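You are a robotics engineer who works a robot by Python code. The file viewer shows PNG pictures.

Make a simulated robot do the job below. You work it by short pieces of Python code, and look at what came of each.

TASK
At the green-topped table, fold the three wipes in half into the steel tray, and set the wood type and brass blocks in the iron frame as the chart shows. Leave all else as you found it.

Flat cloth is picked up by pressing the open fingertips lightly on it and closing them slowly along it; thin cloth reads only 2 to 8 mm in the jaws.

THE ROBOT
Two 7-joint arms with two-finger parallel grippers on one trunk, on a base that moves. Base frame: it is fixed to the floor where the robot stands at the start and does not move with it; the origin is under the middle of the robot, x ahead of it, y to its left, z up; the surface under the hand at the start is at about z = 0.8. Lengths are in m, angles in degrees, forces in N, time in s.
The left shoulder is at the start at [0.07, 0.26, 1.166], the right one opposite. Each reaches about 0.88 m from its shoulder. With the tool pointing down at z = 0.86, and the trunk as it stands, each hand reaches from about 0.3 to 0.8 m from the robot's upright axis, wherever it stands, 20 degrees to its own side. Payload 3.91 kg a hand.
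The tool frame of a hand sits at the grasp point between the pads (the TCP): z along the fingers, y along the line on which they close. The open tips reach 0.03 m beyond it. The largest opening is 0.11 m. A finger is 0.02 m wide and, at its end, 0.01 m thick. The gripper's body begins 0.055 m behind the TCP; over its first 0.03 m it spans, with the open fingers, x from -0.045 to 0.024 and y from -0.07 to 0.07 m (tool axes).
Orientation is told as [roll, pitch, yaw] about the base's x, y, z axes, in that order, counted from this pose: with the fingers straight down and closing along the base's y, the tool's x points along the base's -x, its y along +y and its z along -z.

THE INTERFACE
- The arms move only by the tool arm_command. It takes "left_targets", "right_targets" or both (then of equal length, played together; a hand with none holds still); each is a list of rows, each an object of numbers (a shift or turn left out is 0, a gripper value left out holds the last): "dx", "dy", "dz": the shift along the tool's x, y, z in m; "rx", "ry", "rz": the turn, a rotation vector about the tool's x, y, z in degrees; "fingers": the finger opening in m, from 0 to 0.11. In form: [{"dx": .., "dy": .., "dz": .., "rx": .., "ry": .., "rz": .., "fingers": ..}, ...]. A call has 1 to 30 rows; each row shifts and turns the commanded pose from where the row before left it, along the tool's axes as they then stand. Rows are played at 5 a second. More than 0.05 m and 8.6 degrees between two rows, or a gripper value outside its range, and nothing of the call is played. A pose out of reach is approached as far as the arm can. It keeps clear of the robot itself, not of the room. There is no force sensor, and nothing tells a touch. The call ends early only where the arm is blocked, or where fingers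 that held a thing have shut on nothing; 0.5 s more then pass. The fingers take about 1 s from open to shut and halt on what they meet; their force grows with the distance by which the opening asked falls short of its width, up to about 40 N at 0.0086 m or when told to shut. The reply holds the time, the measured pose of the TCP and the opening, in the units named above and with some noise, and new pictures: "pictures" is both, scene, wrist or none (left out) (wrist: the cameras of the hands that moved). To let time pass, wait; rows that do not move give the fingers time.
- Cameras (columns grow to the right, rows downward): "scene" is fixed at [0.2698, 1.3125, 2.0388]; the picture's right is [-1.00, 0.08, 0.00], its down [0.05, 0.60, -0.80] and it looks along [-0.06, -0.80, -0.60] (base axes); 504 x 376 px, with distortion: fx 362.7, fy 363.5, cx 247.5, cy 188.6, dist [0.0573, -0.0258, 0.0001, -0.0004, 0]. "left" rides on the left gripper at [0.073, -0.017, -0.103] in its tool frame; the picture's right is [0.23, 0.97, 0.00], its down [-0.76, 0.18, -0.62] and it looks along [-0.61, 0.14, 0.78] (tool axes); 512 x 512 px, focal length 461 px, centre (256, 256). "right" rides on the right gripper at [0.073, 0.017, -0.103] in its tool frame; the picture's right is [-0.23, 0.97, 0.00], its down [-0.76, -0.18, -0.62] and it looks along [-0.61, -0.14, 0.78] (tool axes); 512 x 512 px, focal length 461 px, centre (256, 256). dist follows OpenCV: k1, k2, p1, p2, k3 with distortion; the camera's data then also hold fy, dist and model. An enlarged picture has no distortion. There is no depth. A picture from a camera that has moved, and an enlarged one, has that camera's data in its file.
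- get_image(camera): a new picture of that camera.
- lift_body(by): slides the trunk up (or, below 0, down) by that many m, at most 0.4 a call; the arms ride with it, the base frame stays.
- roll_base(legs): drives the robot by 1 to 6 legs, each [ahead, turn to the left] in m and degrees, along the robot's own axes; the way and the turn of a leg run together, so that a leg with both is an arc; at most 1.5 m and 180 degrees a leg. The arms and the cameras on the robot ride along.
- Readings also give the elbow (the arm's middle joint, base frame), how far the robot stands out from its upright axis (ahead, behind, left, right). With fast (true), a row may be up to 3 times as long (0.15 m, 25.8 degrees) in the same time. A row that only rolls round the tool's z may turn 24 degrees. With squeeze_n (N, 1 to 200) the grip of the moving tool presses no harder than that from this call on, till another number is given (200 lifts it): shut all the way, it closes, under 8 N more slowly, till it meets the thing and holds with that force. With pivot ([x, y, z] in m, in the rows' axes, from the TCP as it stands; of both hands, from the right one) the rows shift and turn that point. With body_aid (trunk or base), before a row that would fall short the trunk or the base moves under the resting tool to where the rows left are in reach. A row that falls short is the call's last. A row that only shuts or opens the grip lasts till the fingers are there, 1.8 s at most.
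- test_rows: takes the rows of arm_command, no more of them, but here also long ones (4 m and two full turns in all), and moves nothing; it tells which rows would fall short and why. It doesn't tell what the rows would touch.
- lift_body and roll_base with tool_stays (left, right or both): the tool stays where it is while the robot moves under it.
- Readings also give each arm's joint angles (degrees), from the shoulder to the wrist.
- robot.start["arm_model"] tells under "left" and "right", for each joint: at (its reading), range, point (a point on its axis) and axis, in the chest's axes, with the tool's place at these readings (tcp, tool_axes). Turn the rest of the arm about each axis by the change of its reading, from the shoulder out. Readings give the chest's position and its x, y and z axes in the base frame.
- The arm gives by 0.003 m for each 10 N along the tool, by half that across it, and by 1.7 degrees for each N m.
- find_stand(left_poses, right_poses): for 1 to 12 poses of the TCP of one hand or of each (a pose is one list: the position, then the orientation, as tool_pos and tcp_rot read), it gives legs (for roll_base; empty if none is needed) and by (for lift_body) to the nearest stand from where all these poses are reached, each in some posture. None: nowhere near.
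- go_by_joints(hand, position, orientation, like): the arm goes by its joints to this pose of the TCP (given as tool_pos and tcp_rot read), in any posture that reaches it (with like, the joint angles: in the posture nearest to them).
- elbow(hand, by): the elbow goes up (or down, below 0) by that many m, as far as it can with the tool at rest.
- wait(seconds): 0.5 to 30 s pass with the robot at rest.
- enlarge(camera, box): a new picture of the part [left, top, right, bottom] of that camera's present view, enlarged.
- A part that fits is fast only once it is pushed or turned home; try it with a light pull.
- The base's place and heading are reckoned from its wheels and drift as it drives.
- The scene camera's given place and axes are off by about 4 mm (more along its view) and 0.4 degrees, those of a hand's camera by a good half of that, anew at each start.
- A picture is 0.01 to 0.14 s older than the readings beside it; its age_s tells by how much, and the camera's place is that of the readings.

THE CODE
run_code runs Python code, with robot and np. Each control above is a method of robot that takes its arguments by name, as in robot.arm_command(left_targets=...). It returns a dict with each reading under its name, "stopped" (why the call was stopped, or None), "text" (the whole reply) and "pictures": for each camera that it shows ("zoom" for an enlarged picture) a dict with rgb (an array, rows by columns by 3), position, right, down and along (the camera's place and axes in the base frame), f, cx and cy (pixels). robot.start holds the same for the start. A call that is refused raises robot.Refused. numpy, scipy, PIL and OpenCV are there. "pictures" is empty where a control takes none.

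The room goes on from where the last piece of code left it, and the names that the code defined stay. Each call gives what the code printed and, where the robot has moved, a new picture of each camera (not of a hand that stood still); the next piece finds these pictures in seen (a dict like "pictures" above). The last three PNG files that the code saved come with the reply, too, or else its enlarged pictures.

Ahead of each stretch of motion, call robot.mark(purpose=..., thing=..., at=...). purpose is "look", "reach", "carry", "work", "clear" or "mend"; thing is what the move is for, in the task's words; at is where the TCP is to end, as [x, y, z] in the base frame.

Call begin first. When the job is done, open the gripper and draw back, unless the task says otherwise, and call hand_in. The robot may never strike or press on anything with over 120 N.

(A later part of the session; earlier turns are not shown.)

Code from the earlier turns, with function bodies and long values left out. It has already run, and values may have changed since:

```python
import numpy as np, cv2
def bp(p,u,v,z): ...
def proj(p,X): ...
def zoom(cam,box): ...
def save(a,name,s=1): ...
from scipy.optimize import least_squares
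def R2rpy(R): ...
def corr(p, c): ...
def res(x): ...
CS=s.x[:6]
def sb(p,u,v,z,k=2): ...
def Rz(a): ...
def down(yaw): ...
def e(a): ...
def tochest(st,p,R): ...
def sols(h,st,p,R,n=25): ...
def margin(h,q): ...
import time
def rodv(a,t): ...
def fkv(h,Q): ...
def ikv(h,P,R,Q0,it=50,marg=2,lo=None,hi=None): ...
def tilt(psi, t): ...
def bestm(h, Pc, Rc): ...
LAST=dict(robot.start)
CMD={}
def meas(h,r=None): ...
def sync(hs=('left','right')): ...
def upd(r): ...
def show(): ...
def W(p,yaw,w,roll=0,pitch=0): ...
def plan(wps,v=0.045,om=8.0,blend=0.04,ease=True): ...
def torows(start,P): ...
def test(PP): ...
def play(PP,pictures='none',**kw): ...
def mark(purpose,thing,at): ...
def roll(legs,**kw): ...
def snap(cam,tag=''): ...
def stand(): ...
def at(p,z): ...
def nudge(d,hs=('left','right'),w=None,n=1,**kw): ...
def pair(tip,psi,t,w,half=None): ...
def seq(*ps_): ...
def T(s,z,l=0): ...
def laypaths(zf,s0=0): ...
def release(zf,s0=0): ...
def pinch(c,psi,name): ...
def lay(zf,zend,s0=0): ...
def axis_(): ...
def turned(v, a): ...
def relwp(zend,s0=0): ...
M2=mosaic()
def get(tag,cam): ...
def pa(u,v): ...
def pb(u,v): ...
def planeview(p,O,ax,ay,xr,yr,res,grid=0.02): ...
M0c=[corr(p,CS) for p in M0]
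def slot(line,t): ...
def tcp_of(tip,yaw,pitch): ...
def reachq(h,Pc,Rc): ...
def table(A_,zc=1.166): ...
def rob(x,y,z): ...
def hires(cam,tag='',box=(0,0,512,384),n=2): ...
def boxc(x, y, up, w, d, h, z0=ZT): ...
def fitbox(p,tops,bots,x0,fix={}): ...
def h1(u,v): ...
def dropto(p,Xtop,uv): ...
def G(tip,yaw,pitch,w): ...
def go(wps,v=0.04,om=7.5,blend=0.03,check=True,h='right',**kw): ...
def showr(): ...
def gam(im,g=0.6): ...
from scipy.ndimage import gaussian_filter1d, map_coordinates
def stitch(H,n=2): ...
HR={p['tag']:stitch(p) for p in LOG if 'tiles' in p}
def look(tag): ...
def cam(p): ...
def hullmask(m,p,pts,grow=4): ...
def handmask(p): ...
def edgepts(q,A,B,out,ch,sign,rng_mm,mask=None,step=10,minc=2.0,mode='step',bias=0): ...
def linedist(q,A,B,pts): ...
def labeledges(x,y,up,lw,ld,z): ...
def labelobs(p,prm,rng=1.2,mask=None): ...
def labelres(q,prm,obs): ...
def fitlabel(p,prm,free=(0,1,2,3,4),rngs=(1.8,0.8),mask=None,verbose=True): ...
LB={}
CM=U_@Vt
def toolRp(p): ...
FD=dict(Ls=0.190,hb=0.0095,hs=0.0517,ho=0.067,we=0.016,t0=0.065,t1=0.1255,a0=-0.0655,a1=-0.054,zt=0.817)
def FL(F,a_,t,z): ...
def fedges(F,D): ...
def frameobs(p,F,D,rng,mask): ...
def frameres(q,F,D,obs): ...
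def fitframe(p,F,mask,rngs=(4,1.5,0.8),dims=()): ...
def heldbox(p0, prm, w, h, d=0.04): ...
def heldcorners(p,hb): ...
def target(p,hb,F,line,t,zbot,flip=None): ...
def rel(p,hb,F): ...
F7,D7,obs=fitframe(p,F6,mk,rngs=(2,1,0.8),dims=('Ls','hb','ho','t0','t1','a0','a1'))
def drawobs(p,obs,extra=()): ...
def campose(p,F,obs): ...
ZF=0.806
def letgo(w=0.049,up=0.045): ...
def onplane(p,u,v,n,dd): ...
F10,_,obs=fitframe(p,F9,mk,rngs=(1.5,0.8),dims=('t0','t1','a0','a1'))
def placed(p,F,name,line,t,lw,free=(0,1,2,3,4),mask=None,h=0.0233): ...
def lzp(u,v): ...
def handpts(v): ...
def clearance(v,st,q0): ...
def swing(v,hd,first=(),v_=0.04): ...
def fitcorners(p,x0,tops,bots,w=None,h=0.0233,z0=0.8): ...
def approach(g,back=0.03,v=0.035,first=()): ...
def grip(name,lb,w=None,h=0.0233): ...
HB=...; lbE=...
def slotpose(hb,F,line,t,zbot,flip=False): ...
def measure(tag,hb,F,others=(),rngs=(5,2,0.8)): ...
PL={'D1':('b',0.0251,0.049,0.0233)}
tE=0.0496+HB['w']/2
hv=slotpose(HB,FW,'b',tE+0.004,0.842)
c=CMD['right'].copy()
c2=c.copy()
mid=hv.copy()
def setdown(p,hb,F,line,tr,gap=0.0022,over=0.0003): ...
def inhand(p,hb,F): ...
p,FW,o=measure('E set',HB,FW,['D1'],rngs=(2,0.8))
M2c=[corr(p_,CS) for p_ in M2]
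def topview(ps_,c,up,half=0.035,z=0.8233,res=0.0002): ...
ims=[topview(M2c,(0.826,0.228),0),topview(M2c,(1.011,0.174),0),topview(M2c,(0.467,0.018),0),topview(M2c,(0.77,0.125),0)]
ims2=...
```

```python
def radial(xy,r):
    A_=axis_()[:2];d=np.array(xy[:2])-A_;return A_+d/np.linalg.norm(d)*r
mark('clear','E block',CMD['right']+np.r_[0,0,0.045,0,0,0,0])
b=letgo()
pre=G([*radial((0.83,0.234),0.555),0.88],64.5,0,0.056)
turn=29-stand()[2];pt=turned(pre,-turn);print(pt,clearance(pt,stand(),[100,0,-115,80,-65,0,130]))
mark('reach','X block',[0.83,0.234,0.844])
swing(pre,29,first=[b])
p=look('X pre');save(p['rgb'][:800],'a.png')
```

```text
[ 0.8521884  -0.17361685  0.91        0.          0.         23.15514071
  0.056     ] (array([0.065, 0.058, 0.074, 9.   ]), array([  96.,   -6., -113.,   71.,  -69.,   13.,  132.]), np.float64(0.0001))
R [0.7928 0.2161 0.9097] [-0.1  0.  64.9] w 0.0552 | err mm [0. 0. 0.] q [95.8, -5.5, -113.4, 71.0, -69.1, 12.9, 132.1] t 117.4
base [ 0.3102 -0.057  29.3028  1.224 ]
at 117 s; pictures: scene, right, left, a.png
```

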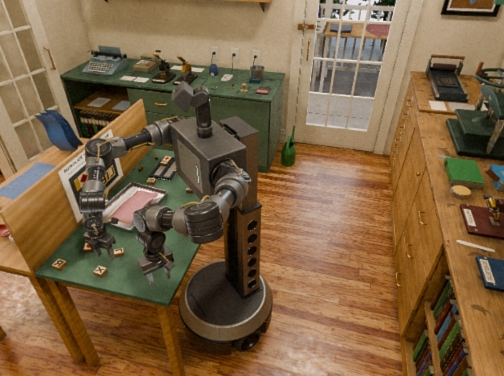

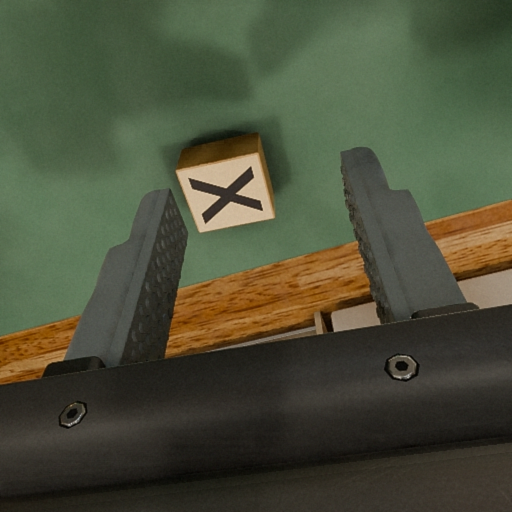

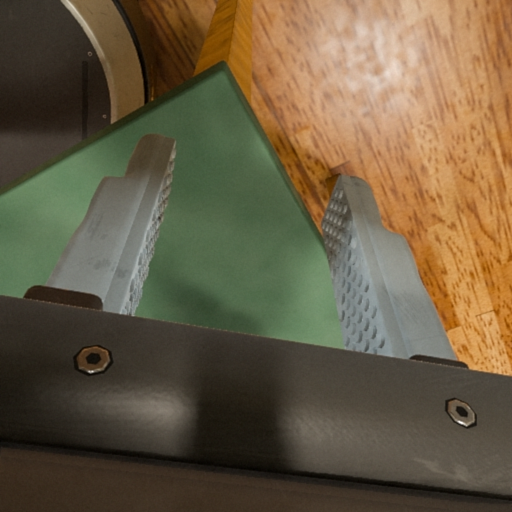

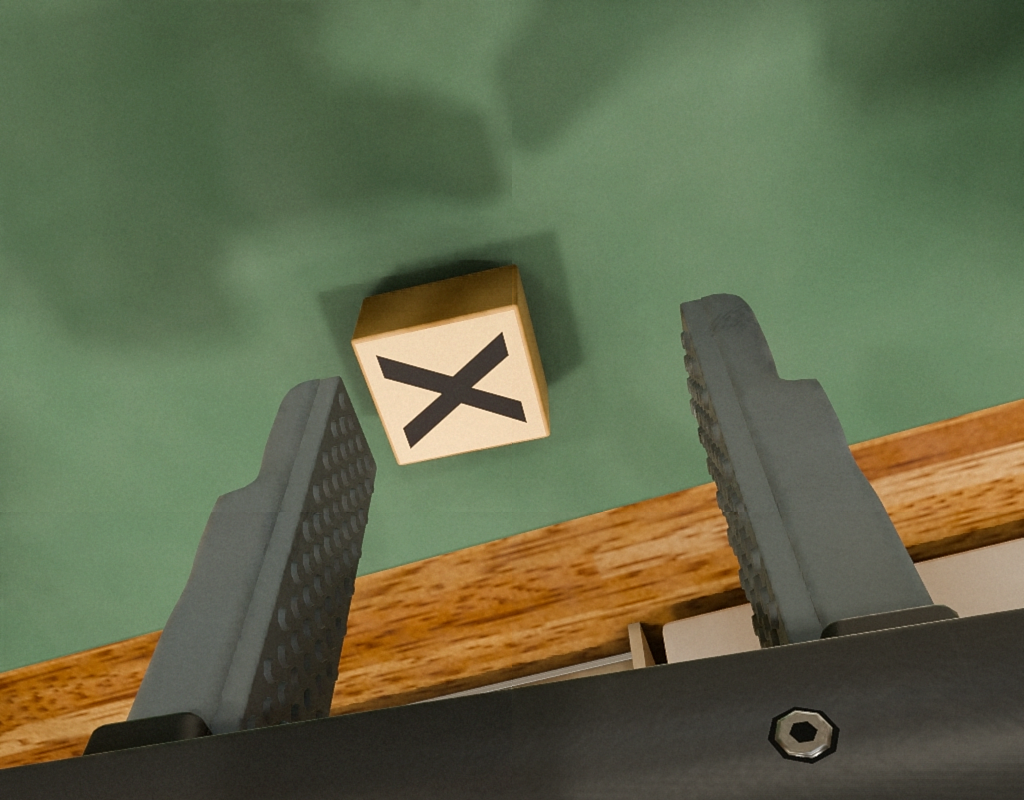

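```python
def findblock(p,tops,up0,w0,h=0.0233):
    c=np.mean([bp(cam(p),u,v,0.8+h) for u,v in tops],0)
    b=fitcorners(p,[c[0],c[1],up0,w0],tops,[],h=h)
    lb,lo=fitlabel(p,[b[0],b[1],b[2],b[3]-0.002,0.038,0.8+h],mask=handmask(p));return lb
lb=findblock(p,[(351,340),(517,303),(550,436),(398,466)],-25,0.037)
zx=dict(zoom('right',[168,140,283,255]));zx['cx']-=.5;zx['cy']-=.5
v=planeview(zx,np.r_[lb[:2],0.8233],-e(lb[2]+90),e(lb[2]),(-.022,.022),(-.022,.022),0.00008,0)
g_=v[...,1];save(np.hstack([v,np.dstack([g_,g_[::-1,::-1],g_[::-1,::-1]])]),'a.png')
```

```text
corners [  0.8281   0.2381 -24.9197   0.0365] [-2.6  0.2  1.5  0.3  1.9 -0.1 -0.9 -0. ]
label [0.8283 0.2384] -24.89 [ 34.99  38.95 823.3 ] n [14, 10, 14, 16] med px 0.11
at 117 s; pictures: a.png
```

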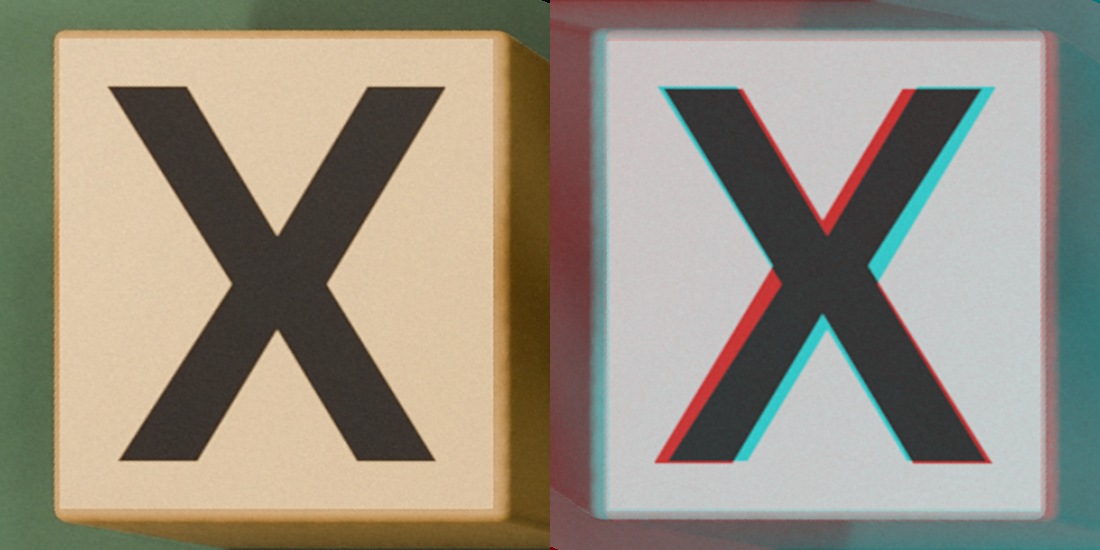

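```python
def edgepts(q,A,B,out,ch,sign,rng_mm,mask=None,step=10,minc=2.0,first=False):
    n=max(2,int(np.linalg.norm(proj(q,A)-proj(q,B))/step));res=[]
    for s in (np.arange(n)+.5)/n:
        X=A+(B-A)*s;u=proj(q,X);tg=proj(q,X+(B-A)*1e-3)-u;tg/=np.linalg.norm(tg);nr=np.array([-tg[1],tg[0]])
        k=(proj(q,X+out*1e-3)-u)@nr
        if k<0:nr=-nr;k=-k
        R_=max(2.5,rng_mm*k);o=np.arange(-R_-3,R_+3.01,0.25)
        g=u+o[:,None,None]*nr+np.arange(-3,4)[None,:,None]*tg
        if g.min()<1 or g.max()>ch.shape[0]-2: continue
        pr=map_coordinates(ch,[g[...,1],g[...,0]],order=1).mean(1)
        d=sign*gaussian_filter1d(pr,3.0,order=1)*4
        i=12+np.argmax(d[12:-12])
        if first:  # innermost clear step from a bright inside
            c=[j for j in range(13,len(d)-13) if d[j]>=d[j-1] and d[j]>d[j+1] and d[j]>max(minc,0.25*d[i]) and pr[j-6]>0.8*pr.max()*0+0.5*np.median(pr[:j])and pr[min(j+10,len(pr)-1)]>-1]
            if c: i=c[0]
        if d[i]<minc or i in(12,len(d)-13): continue
        f=0.5*(d[i-1]-d[i+1])/(d[i-1]-2*d[i]+d[i+1]);pt=u+(o[i]+0.25*f)*nr
        if mask is not None and (mask[int(pt[1]),int(pt[0])] or mask[int(u[1]),int(u[0])]): continue
        res.append(pt)
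    return np.array(res).reshape(-1,2)
def labelobs(p,prm,rng=1.2,mask=None):
    q=cam(p);ch=p['rgb'][...,2].astype(np.float32)
    return [edgepts(q,A+(B-A)*.06,B+(A-B)*.06,o,ch,-1,rng,mask,step=8,first=True,minc=3) for A,B,o in labeledges(*prm)]
lb,lo=fitlabel(p,[lb[0],lb[1],lb[2],0.0345,0.038,0.8233],mask=handmask(p))
lbz,_=fitlabel(zx,lb)
g=G([lb[0],lb[1],0.8135],lb[2]+90,0,0.056)
mark('reach','X block',g)
approach(g);HB,lbX=grip('X',lb)
```

```text
label [0.8285 0.2383] -24.9 [ 34.99  37.77 823.3 ] n [14, 18, 14, 16] med px 0.06
label [0.8284 0.2382] -24.89 [ 34.7   37.64 823.3 ] n [31, 39, 31, 36] med px 0.05
R [0.8284 0.2384 0.8436] [-0.2  0.  64.9] w 0.0552 | err mm [-0.1  0.1  0.1] q [87.6, -12.6, -121.5, 48.1, -64.5, 18.1, 119.9] t 118.7
R [0.8285 0.2387 0.8442] [-0.3  0.1 64.9] w 0.0393 | err mm [0.  0.4 0.7] q [87.6, -12.9, -121.6, 47.7, -64.7, 18.3, 119.7] t 120.8
label [0.8284 0.2378] -25.18 [ 34.49  37.4  823.3 ] n [21, 28, 21, 24] med px 0.04
in hand [ 0.82 -0.33 20.9 ] w 37.05
at 121 s; pictures: scene, right, a.png
```

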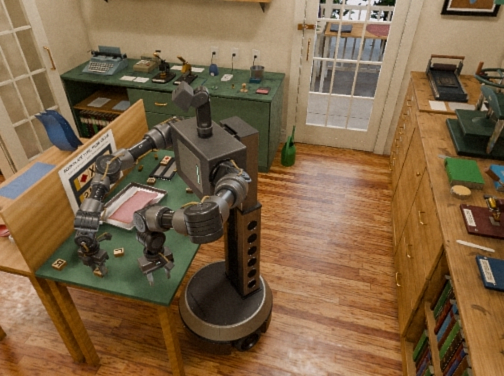

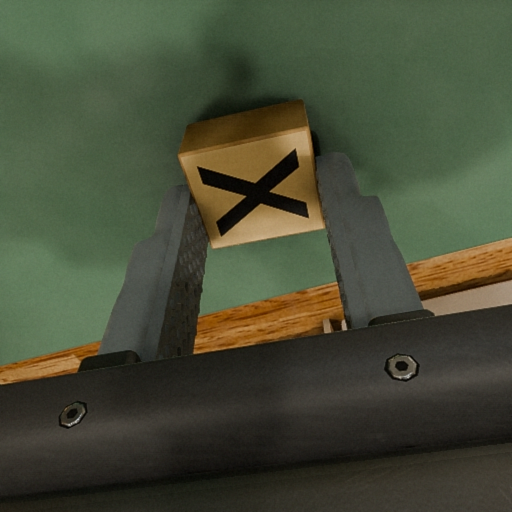

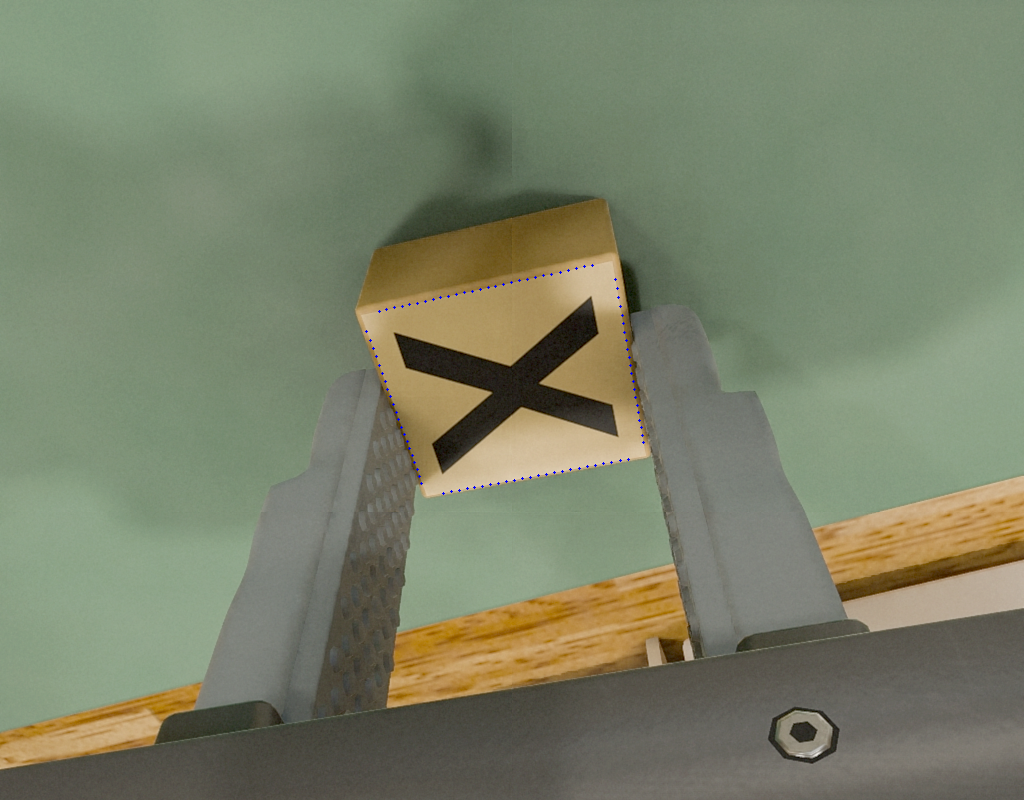

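```python
def pathclear(P,st,q0):
    q=np.array(q0,float);out=[];ers=[]
    for v in P:
        c,q,er=clearance(v,st,q);out.append(c);ers.append(er)
    return np.min(out,0),q,max(ers)
def carryplan(first,hd,second,v1=0.035,v2=0.04):
    st=stand();turn=hd-st[2]
    P1=plan({'right':first},v=v1,om=8.3,blend=0.025)['right'];c1,q,e1=pathclear(P1,st,LAST['right_joint angles'])
    c2=np.min([clearance(turned(P1[-1],a_),(st[0],st[1],st[2]+a_,st[3]),q)[0] for a_ in np.linspace(0,turn,8)],0)
    keep=CMD['right'].copy();CMD['right']=turned(P1[-1],turn)
    P2=plan({'right':second},v=v2,om=8.3,blend=0.03)['right'];CMD['right']=keep
    c3,q2,e2=pathclear(P2,(st[0],st[1],hd,st[3]),q)
    print('rows',len(P1),len(P2),'clear',c1,c2,c3,'q',q,q2,'err',e1,e2)
    return min(c1.min(),c2.min(),c3.min())
def carry(first,hd,second,v1=0.035,v2=0.04):
    turn=hd-stand()[2];go(first,v=v1,om=8.3,blend=0.025);y=CMD['right'][5]+turn
    roll([[0,float(turn)]]);CMD['right'][5]+=360*round((y-CMD['right'][5])/360)
    go(second,v=v2,om=8.3,blend=0.03);showr()
tX=0.0803+HB['w']/2
hv=slotpose(HB,FW,'b',tX+0.003,0.842,flip=True);print(hv)
c=CMD['right'].copy();c[2]+=0.035;c[5]+=4
c2=W([*radial(c,0.53),0.91],135,0)
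mid=W([*(axis_()[:2]+0.54*e(-36)[:2]),0.91],190,0)
mid2=hv.copy();mid2[2]+=0.012;mid2[:2]+=0.015*e(FW[2]+90)[:2];mid2[5]-=6
first,second=[c,c2],[mid,mid2,hv]
if carryplan(first,-12,second)>0.03:
    mark('carry','X block',slotpose(HB,FW,'b',tX,ZF,True))
    carry(first,-12,second,v1=[0.02,0.035],v2=[0.04,0.04,0.02])
    p,FW,o=measure('X over',HB,FW,['D1','E'],rngs=(7,3,0.8))
```

```text
[ 6.61647633e-01 -5.53378430e-01  8.86199998e-01 -3.00463110e-01
  8.04355545e-02  2.52170277e+02  0.00000000e+00]
rows 10 21 clear [0.223 0.217 0.239 0.199] [0.086 0.083 0.106 9.   ] [0.045 0.084 0.101 9.   ] q [ 103.   -7. -126.   82.  -54.   18.   75.] [ 113.   50. -145.  111.  -51.    1. -120.] err 0.0 0.0002
R [ 0.6624 -0.5536  0.8863] [  -0.2   -0.2 -107.9] w 0.0393 | err mm [ 0.8 -0.2  0.1] q [101.4, 56.3, -123.6, 110.2, -65.5, -2.1, -122.7] t 130.7
frame [ 0.6022 -0.6352] -18.07 {} 0:8(-5.0) 2:16(-4.0) 5:40(0.9) 6:43(-0.1) 10:12(0.6) 12:24(0.1) 13:24(-0.2) 14:3(-1.0)
held: a off 1.12  t 77.95..115.00  foot z 0.8418  yaw off 0.07 tilt 0.23
D1 a 30.15 t 25.57 (1.07..50.07) yaw 0.27 label 47.00 x 38.00 z 0.8293 [16, 0, 16, 0]
E a 30.70 t 64.80 (49.22..80.38) yaw 0.00 label 29.15 x 38.00 z 0.8293 [0, 0, 0, 0]
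at 131 s; pictures: scene, right, left, a.png
```

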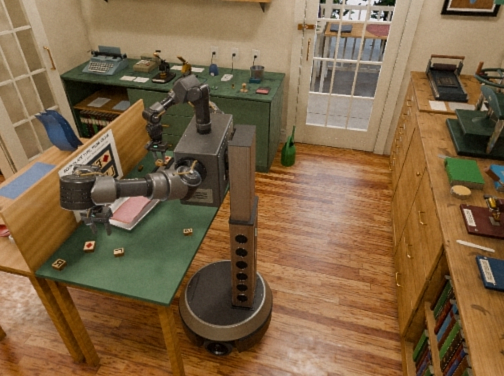

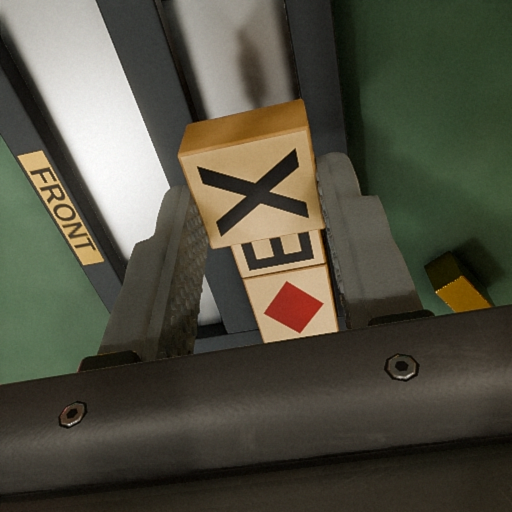

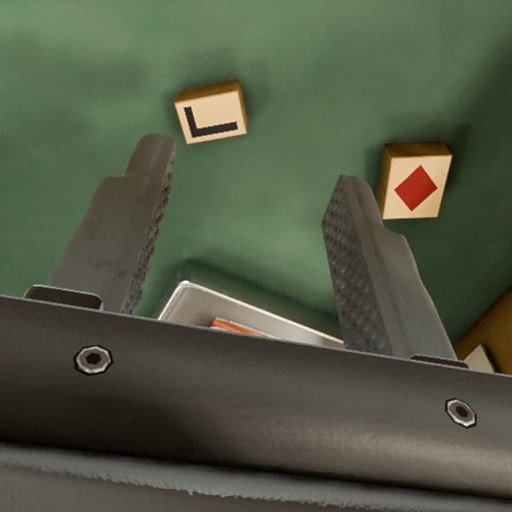

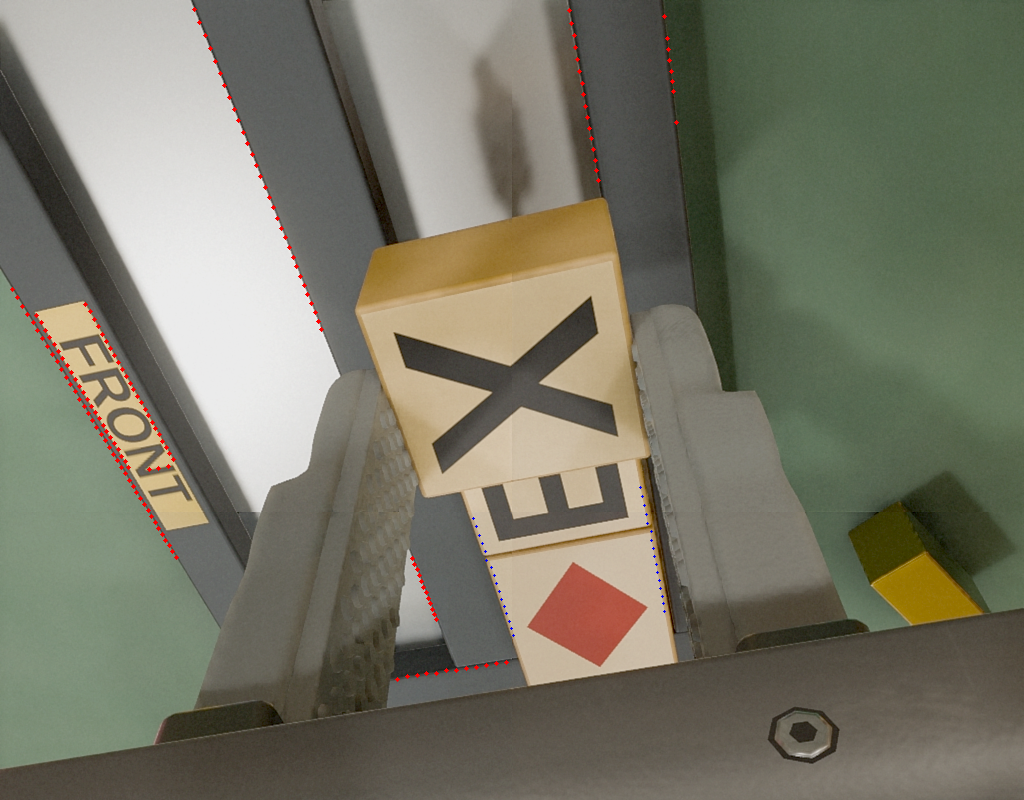

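```python
def labelcorners(F): return np.array([FL(F,a_,t,FD['zt']) for a_,t in((FD['a0'],FD['t1']),(FD['a1'],FD['t1']),(FD['a1'],FD['t0']),(FD['a0'],FD['t0']))])
obs_=np.array([(37,313),(86,302),(208,522),(166,531)])
s=least_squares(lambda v:(proj(cam(p),labelcorners(v))-obs_).ravel(),FW,x_scale=[.001,.001,1]);print(s.x,s.fun.round(1))
def analyse(p,hb,F,others=(),rngs=(2,0.8),dims=()):
    mk=handmask(p)
    if hb is not None: hullmask(mk,cam(p),heldcorners(p,hb),6)
    for n,(line,t,w,h) in PL.items(): hullmask(mk,cam(p),boxc(*FL(F,0.0307*(1 if line=='b' else -1),t,0)[:2],F[2],w+0.003,0.043,h,ZF),6)
    F2,D2,obs=fitframe(p,F,mk,rngs=rngs,dims=dims)
    mk=handmask(p)
    if hb is not None: hullmask(mk,cam(p),heldcorners(p,hb),4);rel(p,hb,F2)
    ex=[];out={}
    for n in others:
        line,t,w,h=PL[n];lb,lo=placed(p,F2,n,line,t,w-0.002,free=(0,1,2),mask=mk);ex+=lo;out[n]=(np.r_[lb[:2]-F2[:2],0]@e(F2[2]+90))
    save(drawobs(p,obs,ex),'a.png');p['fobs']=obs;p['F']=F2
    return F2,out
FX,o=analyse(p,HB,np.r_[s.x[:2],s.x[2]],['D1','E'],dims=('hb','ho','t1','a0','a1'))
```

```text
[  0.59500189  -0.65294633 -18.8900103 ] [-0.9 -1.9  0.  -1.4  0.8  3.2  0.3  1.6]
frame [ 0.5963 -0.6516] -18.14 {'hb': np.float64(9.39), 'ho': np.float64(66.69), 't1': np.float64(125.07), 'a0': np.float64(-65.09), 'a1': np.float64(-54.03)} 0:23(0.1) 2:14(-2.3) 5:36(0.1) 6:40(0.0) 12:30(0.0) 13:29(-0.0) 14:3(-0.0) 15:5(0.0)
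held: a off 1.45  t 95.46..132.51  foot z 0.8418  yaw off 0.14 tilt 0.23
D1 a 30.66 t 25.83 (1.33..50.33) yaw 0.23 label 47.00 x 38.00 z 0.8293 [14, 0, 14, 18]
E a 30.14 t 65.80 (50.23..81.38) yaw 0.87 label 29.15 x 38.00 z 0.8293 [6, 18, 6, 0]
at 131 s; pictures: a.png
```

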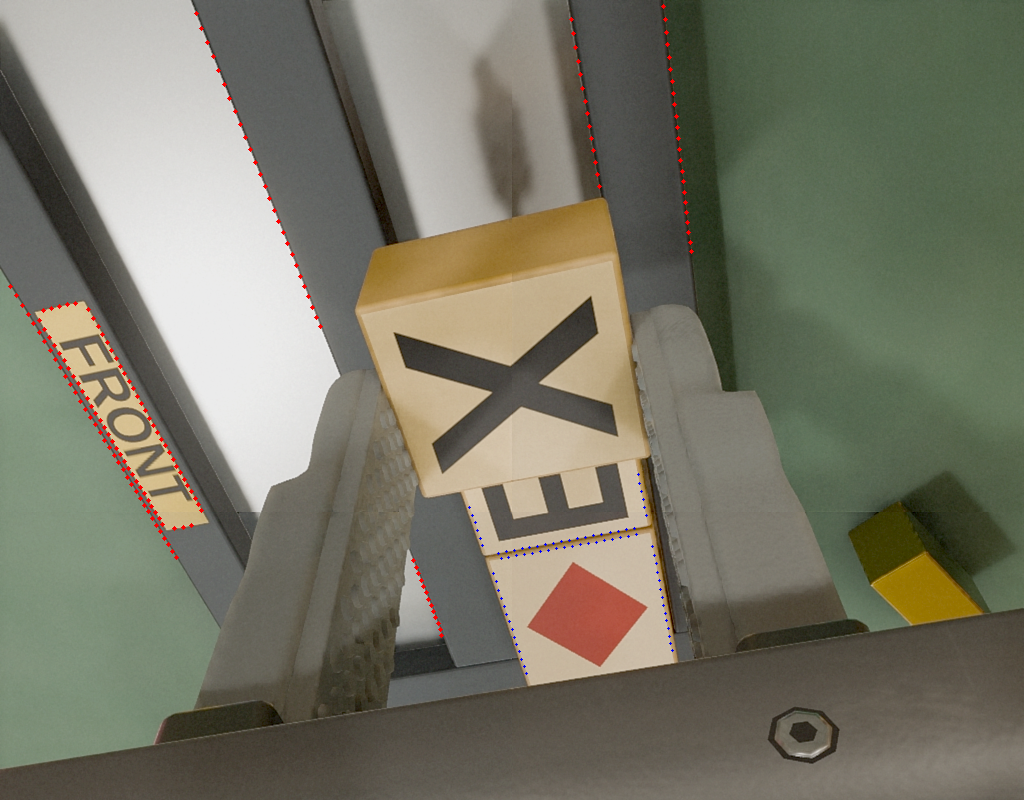

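```python
BAF={};BAL={}
def storeframe(tag,F,stand_id,hb,pl):
    p=HR[tag];mk=handmask(p)
    if hb is not None: hullmask(mk,cam(p),heldcorners(p,hb),6)
    for n in pl:
        line,t,w,h=PL[n];hullmask(mk,cam(p),boxc(*FL(F,0.0307,t,0)[:2],F[2],w+0.003,0.043,h,ZF),6)
    F2,D2,obs=fitframe(p,F,mk,rngs=(2,0.8),dims=('hb','ho','t1','a0','a1'))
    obs[2]=obs[2][:0];obs[7]=obs[7][:0]
    BAF[tag]=(stand_id,obs,F2)
HBD1=heldbox(HR['D1 grip'],LB['D1 grip'][0],0.049,0.0233);HBE=heldbox(HR['E grip'],lbE,0.03115,0.0233);HBX=HB
for tag in('D1 over','D1 low','D1 set2'): storeframe(tag,F7,1,HBD1,[])
storeframe('D1 done',F10,1,None,['D1'])
for tag in('E over','E set'): storeframe(tag,np.array([0.601,-0.640,-17.9]),3,HBE,['D1'])
storeframe('X over',FX,5,HBX,['D1','E'])
# labels lying on the table
for tag,key,pr in(('pre2','D1a',LB['pre2'][0]),('D1 hover','D1a',LB['D1 hover'][0]),('D1 open','D1a',LB['D1 open'][0]),('D1 grip','D1g',LB['D1 grip'][0]),('E grip','Eg',lbE),('X pre','Xa',lb),('X grip','Xg',lbX)):
    l_,o_=fitlabel(HR[tag],pr,rngs=(0.6,),mask=handmask(HR[tag]) if 'grip' not in tag else None);BAL[tag]=(key,o_,l_)
tags=list(BAF)+list(BAL)
keys=sorted(set(v[0] for v in BAL.values()))
dn=['Ls','hb','ho','t0','t1','a0','a1','zt']
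x0=np.r_[np.zeros(6),[FD[k] for k in dn],0.038,0.8233,0.0472,0.0292,0.035,np.tile(F7,3),np.concatenate([[v[2][:3] for v in BAL.values() if v[0]==k][0] for k in keys]),np.zeros(6*len(tags))]
def unpack(x):
    he=x[:6];D=dict(FD);D.update(zip(dn,x[6:14]));ld,zl=x[14:16];lw=dict(D=x[16],E=x[17],X=x[18]);Fs=dict(zip((1,3,5),x[19:28].reshape(3,3)))
    n=28+3*len(keys);return he,D,ld,zl,lw,Fs,dict(zip(keys,x[28:n].reshape(-1,3))),dict(zip(tags,x[n:].reshape(-1,6)))
def bares(x):
    he,D,ld,zl,lw,Fs,Ls_,pe=unpack(x);r=[]
    for tag,(sid,obs,_) in BAF.items(): r.append(frameres(corr(HR[tag],he+pe[tag]),Fs[sid],D,obs)/1.5)
    for tag,(k,obs,_) in BAL.items():
        r.append(labelres(corr(HR[tag],he+pe[tag]),np.r_[Ls_[k],lw[k[0]],ld,zl],obs)/0.7)
        if 'grip' in tag:
            R,t=toolRp(HR[tag]);r.append([(R.T@(np.r_[Ls_[k][:2],zl]-t))[1]/0.0004])
    r.append(he/np.r_[.004,.004,.004,[np.radians(.4)]*3])
    r+=[v/np.r_[.0004,.0004,.0004,[np.radians(.1)]*3] for v in pe.values()]
    r.append((Fs[3]-Fs[1])/[.003,.003,.3]);r.append((Fs[5]-Fs[3])/[.0025,.0025,.3])
    r.append([(D['zt']-0.816)/0.001,(zl-0.8233)/0.001,(D['t0']+D['t1']-D['Ls'])/0.0005,(D['Ls']-0.19)/0.01])
    return np.concatenate(r)
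sc=np.full(len(x0),0.001);sc[[21,24,27]]=0.3;sc[30:28+3*len(keys):3]=0.3
t=time.time();s=least_squares(bares,x0,x_scale=sc,loss='soft_l1',f_scale=2,max_nfev=25)
he,D,ld,zl,lw,Fs,Ls_,pe=unpack(s.x);sd=np.sqrt(np.diag(np.linalg.inv(s.jac.T@s.jac)))
print(time.time()-t,'cost',s.cost);print('HE mm',(he[:3]*1000).round(2),'deg',np.degrees(he[3:]).round(2),'sd',(sd[:3]*1000).round(2),np.degrees(sd[3:6]).round(2))
print('in tool axes',(CM@he[:3]*1000).round(2));print({k:round(D[k]*1000,2) for k in D},ld,zl,lw,Fs)
for k,v in pe.items(): print(k,(v[:3]*1000).round(2),np.degrees(v[3:]).round(2))
```

```text
frame [ 0.6   -0.641] -18.12 {'hb': np.float64(9.66), 'ho': np.float64(67.24), 't1': np.float64(125.9), 'a0': np.float64(-65.44), 'a1': np.float64(-54.33)} 0:19(-0.2) 1:19(0.3) 3:17(-0.0) 5:60(-0.2) 6:18(0.1) 11:6(-0.0) 12:23(-0.0) 13:22(0.0) 14:5(-0.0) 15:4(-0.0)
frame [ 0.6    -0.6413] -18.12 {'hb': np.float64(9.55), 'ho': np.float64(67.14), 't1': np.float64(126.18), 'a0': np.float64(-65.43), 'a1': np.float64(-54.32)} 0:11(-0.1) 1:6(1.6) 3:20(0.1) 5:28(-0.1) 6:13(0.1) 8:23(0.1) 12:16(0.0) 13:22(-0.0) 14:5(-0.6) 15:4(0.0)
frame [ 0.5998 -0.6416] -18.05 {'hb': np.float64(9.5), 'ho': np.float64(66.9), 't1': np.float64(126.31), 'a0': np.float64(-65.3), 'a1': np.float64(-54.19)} 0:11(0.0) 5:4(-0.0) 6:8(-0.0) 8:24(-0.0) 12:4(0.0) 13:22(-0.0) 14:1(-0.9) 15:5(0.0)
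frame [ 0.5997 -0.6414] -18.12 {'hb': np.float64(9.57), 'ho': np.float64(67.12), 't1': np.float64(125.87), 'a0': np.float64(-65.38), 'a1': np.float64(-54.28)} 0:20(0.0) 5:41(-0.1) 6:14(-0.0) 8:3(0.2) 11:12(0.2) 12:22(0.0) 13:20(0.0) 14:5(0.0) 15:3(0.0)
frame [ 0.6014 -0.6403] -18.01 {'hb': np.float64(9.9), 'ho': np.float64(67.74), 't1': np.float64(126.12), 'a0': np.float64(-65.97), 'a1': np.float64(-54.84)} 0:15(0.1) 1:3(-2.1) 5:63(-0.0) 6:27(0.0) 11:10(-0.9) 12:22(0.0) 13:29(-0.0) 14:5(0.2) 15:5(-0.0)
frame [ 0.6003 -0.64  ] -18.25 {'hb': np.float64(9.29), 'ho': np.float64(67.65), 't1': np.float64(125.9), 'a0': np.float64(-65.45), 'a1': np.float64(-54.61)} 0:51(0.0) 5:32(-0.1) 6:22(-0.1) 13:18(-0.0) 15:5(0.0)
frame [ 0.5963 -0.6516] -18.14 {'hb': np.float64(9.39), 'ho': np.float64(66.69), 't1': np.float64(125.07), 'a0': np.float64(-65.09), 'a1': np.float64(-54.03)} 0:23(0.1) 2:14(-2.3) 5:36(0.1) 6:40(0.0) 12:30(0.0) 13:29(-0.0) 14:3(-0.0) 15:5(0.0)
label [ 0.822  -0.4766] -79.22 [ 47.33  37.96 823.3 ] n [13, 14, 13, 12] med px 0.03
label [ 0.8223 -0.477 ] -79.2 [ 47.33  37.92 823.3 ] n [22, 24, 23, 20] med px 0.03
label [ 0.822 -0.477] -79.21 [ 47.12  37.76 823.3 ] n [24, 30, 25, 23] med px 0.03
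label [ 0.8224 -0.4778] -79.12 [ 47.16  37.79 823.3 ] n [24, 30, 25, 23] med px 0.05
label [ 0.9863 -0.0159] -76.74 [ 29.14  37.99 823.3 ] n [7, 28, 13, 19] med px 0.03
label [0.8285 0.2383] -24.9 [ 34.99  37.77 823.3 ] n [14, 18, 14, 16] med px 0.06
label [0.8284 0.2378] -25.18 [ 34.49  37.4  823.3 ] n [21, 28, 21, 24] med px 0.04
38.95498752593994 cost 26.175671712720636
HE mm [-0.94 -3.01 -5.72] deg [ 0.26  0.07 -0.12] sd [0.62 0.78 1.21] [0.06 0.2  0.18]
in tool axes [ 5.98  0.43 -2.59]
{'Ls': np.float64(191.18), 'hb': np.float64(9.7), 'hs': 51.8, 'ho': np.float64(67.77), 'we': 16.0, 't0': np.float64(66.05), 't1': np.float64(126.46), 'a0': np.float64(-66.05), 'a1': np.float64(-54.88), 'zt': np.float64(816.34)} 0.03823096611007839 0.8229108738658919 {'D': np.float64(0.04752503142933612), 'E': np.float64(0.029165638301742132), 'X': np.float64(0.03521737503706366)} {1: array([  0.59716494,  -0.64711636, -18.04086109]), 3: array([  0.59806336,  -0.64679122, -17.98878645]), 5: array([  0.5982925 ,  -0.64770042, -17.94915408])}
D1 over [-0.07 -0.07 -0.2 ] [-0.   -0.    0.01]
D1 low [ 0.04 -0.07  0.07] [0.05 0.02 0.  ]
D1 set2 [0.07 0.11 0.05] [ 0.05 -0.02 -0.04]
D1 done [-0.04  0.22 -0.06] [-0.01 -0.01  0.01]
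E over [ 0.08 -0.09  0.08] [0.01 0.01 0.03]
E set [-0.1  -0.17  0.05] [-0.02 -0.01 -0.04]
X over [-0.02 -0.01 -0.01] [-0.    0.07  0.06]
pre2 [-0.04  0.04 -0.06] [-0.03 -0.01 -0.01]
D1 hover [0.05 0.08 0.18] [ 0.01 -0.01 -0.01]
D1 open [-0.   -0.05 -0.18] [-0.02 -0.   -0.01]
D1 grip [ 0.02 -0.03  0.01] [-0.02 -0.01 -0.01]
E grip [ 0.01  0.05 -0.04] [-0.01  0.    0.  ]
X pre [ 0.   -0.1   0.12] [ 0.06 -0.02 -0.01]
X grip [ 0.    0.05 -0.06] [-0.05  0.01  0.01]
at 131 s; pictures: none, as the robot has not moved
```

```python
HE=he.copy();FD.update({k:float(D[k]) for k in dn});FD['hs']=0.0522
LD=0.03823;MG=0.0018;HW=0.0229
def AC(line): return (FD['hb']+FD['hs'])/2*(1 if line=='b' else -1)
def placed(p,F,name,line,t,w,mask=None,h=None,free=(0,1,2),rngs=(1.5,0.6)):
    c=FL(F,AC(line),t,0)
    lb,lo=fitlabel(p,[c[0],c[1],F[2],w-MG,LD,ZF+HW],free=free,mask=mask,verbose=False,rngs=rngs)
    d=np.r_[lb[:2]-F[:2],0];t=d@e(F[2]+90);w=lb[3]+MG
    print(name,'a off %.2f t %.2f (%.2f..%.2f) yaw %.2f label %.2f x %.2f z %.4f'%((d@e(F[2])-AC(line))*1000,t*1000,(t-w/2)*1000,(t+w/2)*1000,lb[2]-F[2],lb[3]*1000,lb[4]*1000,lb[5]),[len(o) for o in lo])
    return lb,lo
def analyse(p,hb,F,others=(),rngs=(3,1.5,0.8),dims=()):
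    mk=handmask(p)
    if hb is not None: hullmask(mk,cam(p),heldcorners(p,hb),6)
    for n,(line,t,w,h) in PL.items(): hullmask(mk,cam(p),boxc(*FL(F,AC(line),t,0)[:2],F[2],w+0.003,0.043,h,ZF),6)
    F2,D2,obs=fitframe(p,F,mk,rngs=rngs,dims=dims)
    mk=handmask(p)
    if hb is not None: hullmask(mk,cam(p),heldcorners(p,hb),2);rel(p,hb,F2)
    ex=[];out={}
    for n in others:
        line,t,w,h=PL[n];lb,lo=placed(p,F2,n,line,t,w,mask=mk);ex+=lo;out[n]=(np.r_[lb[:2]-F2[:2],0]@e(F2[2]+90))
    save(drawobs(p,obs,ex),'a.png');p['fobs']=obs;p['F']=F2
    return F2,out
def measure(tag,hb,F,others=(),**kw):
    p=look(tag);F2,o=analyse(p,hb,F,others,**kw);return p,F2,o
def blockinhand(p,lb):
    lb=np.array(lb,float);lb[4]=LD;lb[5]=0.8+HW
    lb2,lo=fitlabel(p,lb,free=(0,1,2,3,5),rngs=(1.5,0.6))
    hb=heldbox(p,lb2,lb2[3]+MG,HW);print('in hand',(hb['c']*1000).round(2),'w %.2f'%(hb['w']*1000))
    save(drawobs(p,[],lo),'a.png');return hb,lb2
def grip(name,lb):
    nudge(np.zeros(3),hs=['right'],w=0.0,squeeze_n=15);showr()
    return blockinhand(look(name+' grip'),lb)
def inhand(p,hb,F=None):
    R_,t_=toolRp(p);cc=t_+R_@hb['c'];Rb=R_@hb['R'];up=np.degrees(np.arctan2(Rb[1,0],Rb[0,0]))
    lb,lo=fitlabel(p,[cc[0],cc[1],up,hb['w']-MG,LD,cc[2]],free=(0,1,2,3,4),verbose=False,rngs=(1,0.6))
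    print('shift in hand mm',((heldbox(p,lb,0,0)['c']-hb['c'])*1000).round(2),(lb[3:5]*1000).round(2),round(lb[2]-up,2))
def findblock(p,tops,up0,w0):
    c=np.mean([bp(cam(p),u,v,0.8+HW) for u,v in tops],0)
    b=fitcorners(p,[c[0],c[1],up0,w0],tops,[],h=HW)
    lb,lo=fitlabel(p,[b[0],b[1],b[2],b[3]-MG,LD,0.8+HW],mask=handmask(p),rngs=(1.2,0.6));return lb
HB,_=blockinhand(HR['X grip'],np.r_[Ls_['Xg'],0.0352,LD,0.8229])
PL={'D1':('b',0.025,0.0493,HW),'E':('b',0.0652,0.031,HW)}
analyse(HR['D1 done'],None,Fs[1],['D1'])
p=HR['X over'];inhand(p,HB)
FW,o=analyse(p,HB,Fs[5],['D1','E'],dims=('hs',))
im=gam(planeview(cam(HR['D1 done']),FL(Fs[1],0,0,FD['zt']),-e(Fs[1][2]+90),e(Fs[1][2]),(-0.215,0.025),(-0.075,0.075),0.00016,0.01));save(im,'b.png')
```

```text
label [0.826  0.2335] -25.04 [ 35.17  38.23 822.8 ] n [21, 28, 21, 24] med px 0.05
in hand [ 5.73 -0.   21.41] w 36.97
frame [ 0.597  -0.6474] -18.06 {} 0:20(-0.5) 5:49(-0.1) 6:17(-0.2) 8:3(0.6) 11:12(0.4) 12:22(0.3) 13:22(0.3) 14:5(0.1) 15:4(0.1)
D1 a off 0.27 t 25.45 (0.80..50.10) yaw 0.32 label 47.50 x 38.23 z 0.8289 [23, 24, 24, 20]
shift in hand mm [ 0.04 -0.01 -0.  ] [35.23 38.23] -0.03
frame [ 0.5979 -0.6476] -17.97 {'hs': np.float64(52.21)} 0:26(0.0) 2:14(-0.0) 5:41(0.0) 6:41(0.4) 12:30(-0.4) 13:30(-0.2) 14:4(-0.4) 15:5(0.2)
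held: a off 1.58  t 96.02..132.99  foot z 0.8417  yaw off 0.11 tilt 0.23
D1 a off 0.26 t 25.85 (1.20..50.50) yaw 0.18 label 47.50 x 38.23 z 0.8289 [14, 0, 14, 18]
E a off -0.24 t 66.12 (50.62..81.62) yaw 0.78 label 29.20 x 38.23 z 0.8289 [7, 18, 7, 0]
at 131 s; pictures: a.png, b.png
```

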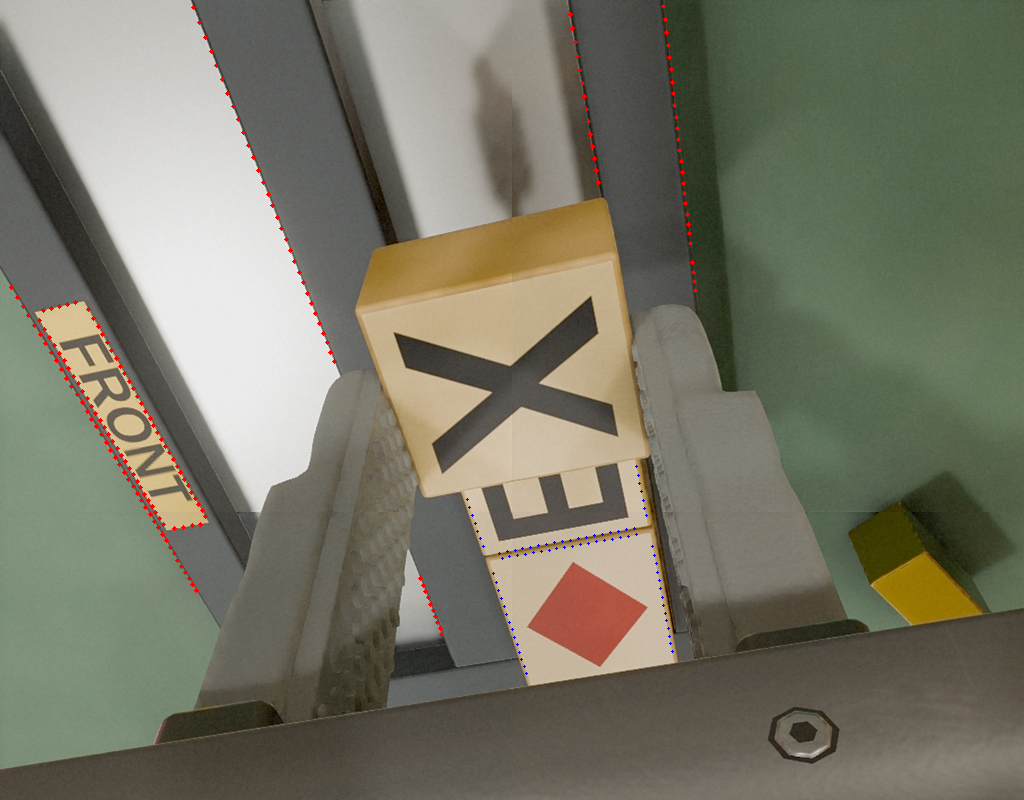

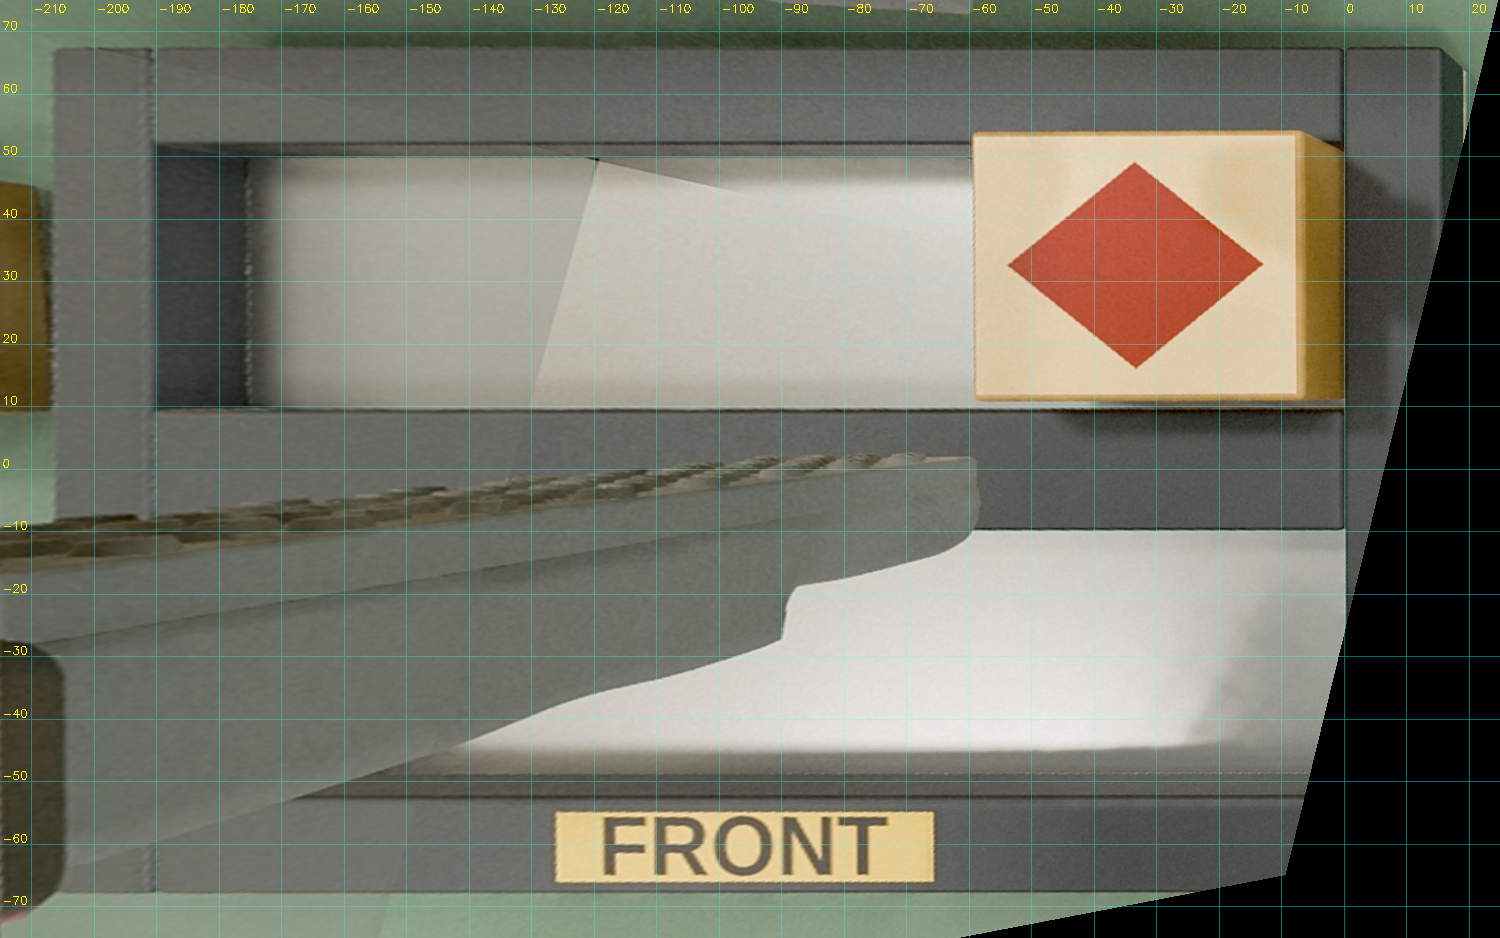

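```python
PL={'D1':('b',0.0256,0.0493,HW),'E':('b',o['E'],0.031,HW)}
setdown(p,HB,FW,'b',o['E']+0.0155,over=0.0006)
p,FW,o=measure('X set',HB,FW,['D1','E'],rngs=(2,0.8));inhand(p,HB)
```

```text
R [ 0.656  -0.5673  0.8504] [-3.00e-01 -1.00e-01 -1.08e+02] w 0.0393 | err mm [ 0.5 -0.1  0.5] q [94.7, 57.7, -121.4, 106.4, -63.2, -4.9, -127.4] t 133.0
frame [ 0.5978 -0.648 ] -17.99 {} 0:35(0.1) 5:35(0.3) 6:41(0.2) 12:20(-1.1) 13:31(-1.0) 14:5(0.0)
held: a off -0.29  t 81.27..118.24  foot z 0.8060  yaw off 0.05 tilt 0.11
D1 a off 0.34 t 25.63 (0.98..50.28) yaw 0.00 label 47.50 x 38.23 z 0.8289 [0, 0, 5, 21]
E a off -0.23 t 65.71 (50.21..81.21) yaw 0.08 label 29.20 x 38.23 z 0.8289 [0, 21, 13, 24]
shift in hand mm [-0.11 -0.01  0.  ] [35.52 38.23] -0.03
at 133 s; pictures: scene, right, a.png
```

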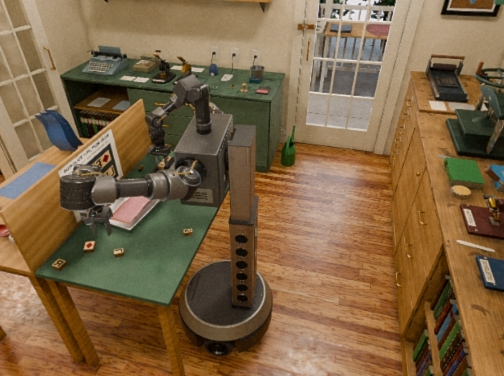

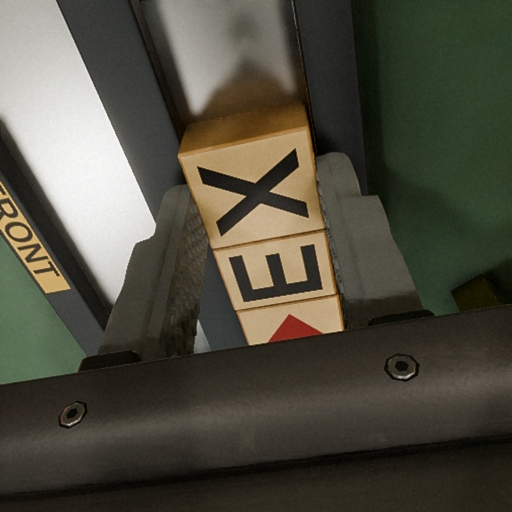

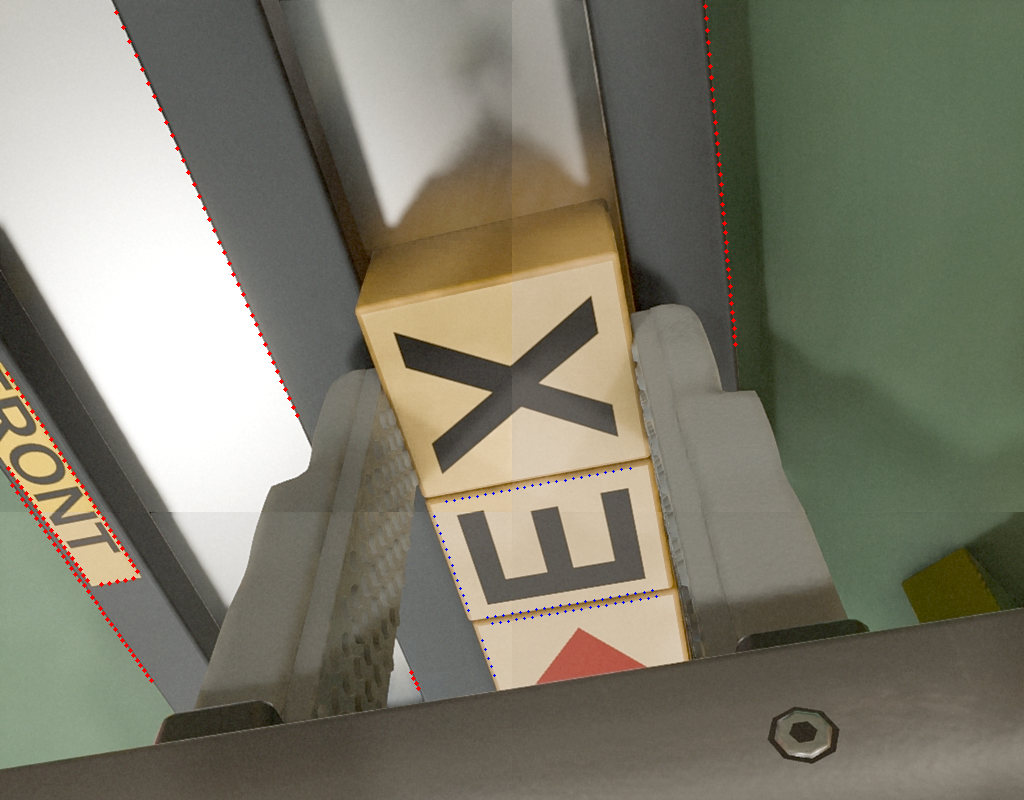

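```python
PL['E']=('b',0.0657,0.031,HW);PL['X']=('b',0.0997,0.037,HW)
pE=HR['E pre'];bD2=fitcorners(pE,[0.912,0.081,4,0.049],[(803,282),(988,300),(911,413)],[(787,226),(955,243)],h=HW)
def reachplan(first,pre,hd):
    turn=hd-stand()[2];return carryplan(list(first)+[turned(pre,-turn)],hd,[pre+np.r_[0,0,-0.001,0,0,0,0]])
def swing(v,hd,first=(),v_=0.04):
    turn=hd-stand()[2]
    go(list(first)+[turned(v,-turn)],v=v_,om=8.3,blend=0.03)
    roll([[0,float(turn)]]);CMD['right'][5]+=360*round((v[5]-CMD['right'][5])/360);showr();print('base',np.round(stand(),4))
pre=G([*radial(bD2,0.555),0.885],274,0,0.056)
b=CMD['right'].copy();b[2]+=0.046;b[6]=0.049
if reachplan([b],pre,14)>0.03:
    mark('clear','X block',b);b=letgo()
    mark('reach','second diamond block',[bD2[0],bD2[1],0.844])
    swing(pre,14,first=[b])
    p=look('D2 pre');save(p['rgb'][:800],'a.png')
```

```text
corners [0.9104 0.0845 5.4011 0.0478] [ 3.3  1.1  0.4 -0.5 -1.  -0.2 -3.5 -0.2  0.6 -0.1]
rows 15 1 clear [0.063 0.057 0.071 9.   ] [0.063 0.057 0.071 9.   ] [0.143 0.141 0.154 9.   ] q [  95.   -3. -110.   72.  -72.   11.  -94.] [  95.   -3. -110.   72.  -72.   11.  -94.] err 0.0002 0.0
R [0.8496 0.0693 0.915 ] [  0.   -0.2 -85.7] w 0.0552 | err mm [0. 0. 0.] q [96.9, -4.1, -113.6, 73.0, -68.9, 13.6, -92.3] t 138.9
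base [ 0.3092 -0.0557 13.8459  1.2219]
at 139 s; pictures: scene, right, left, a.png
```

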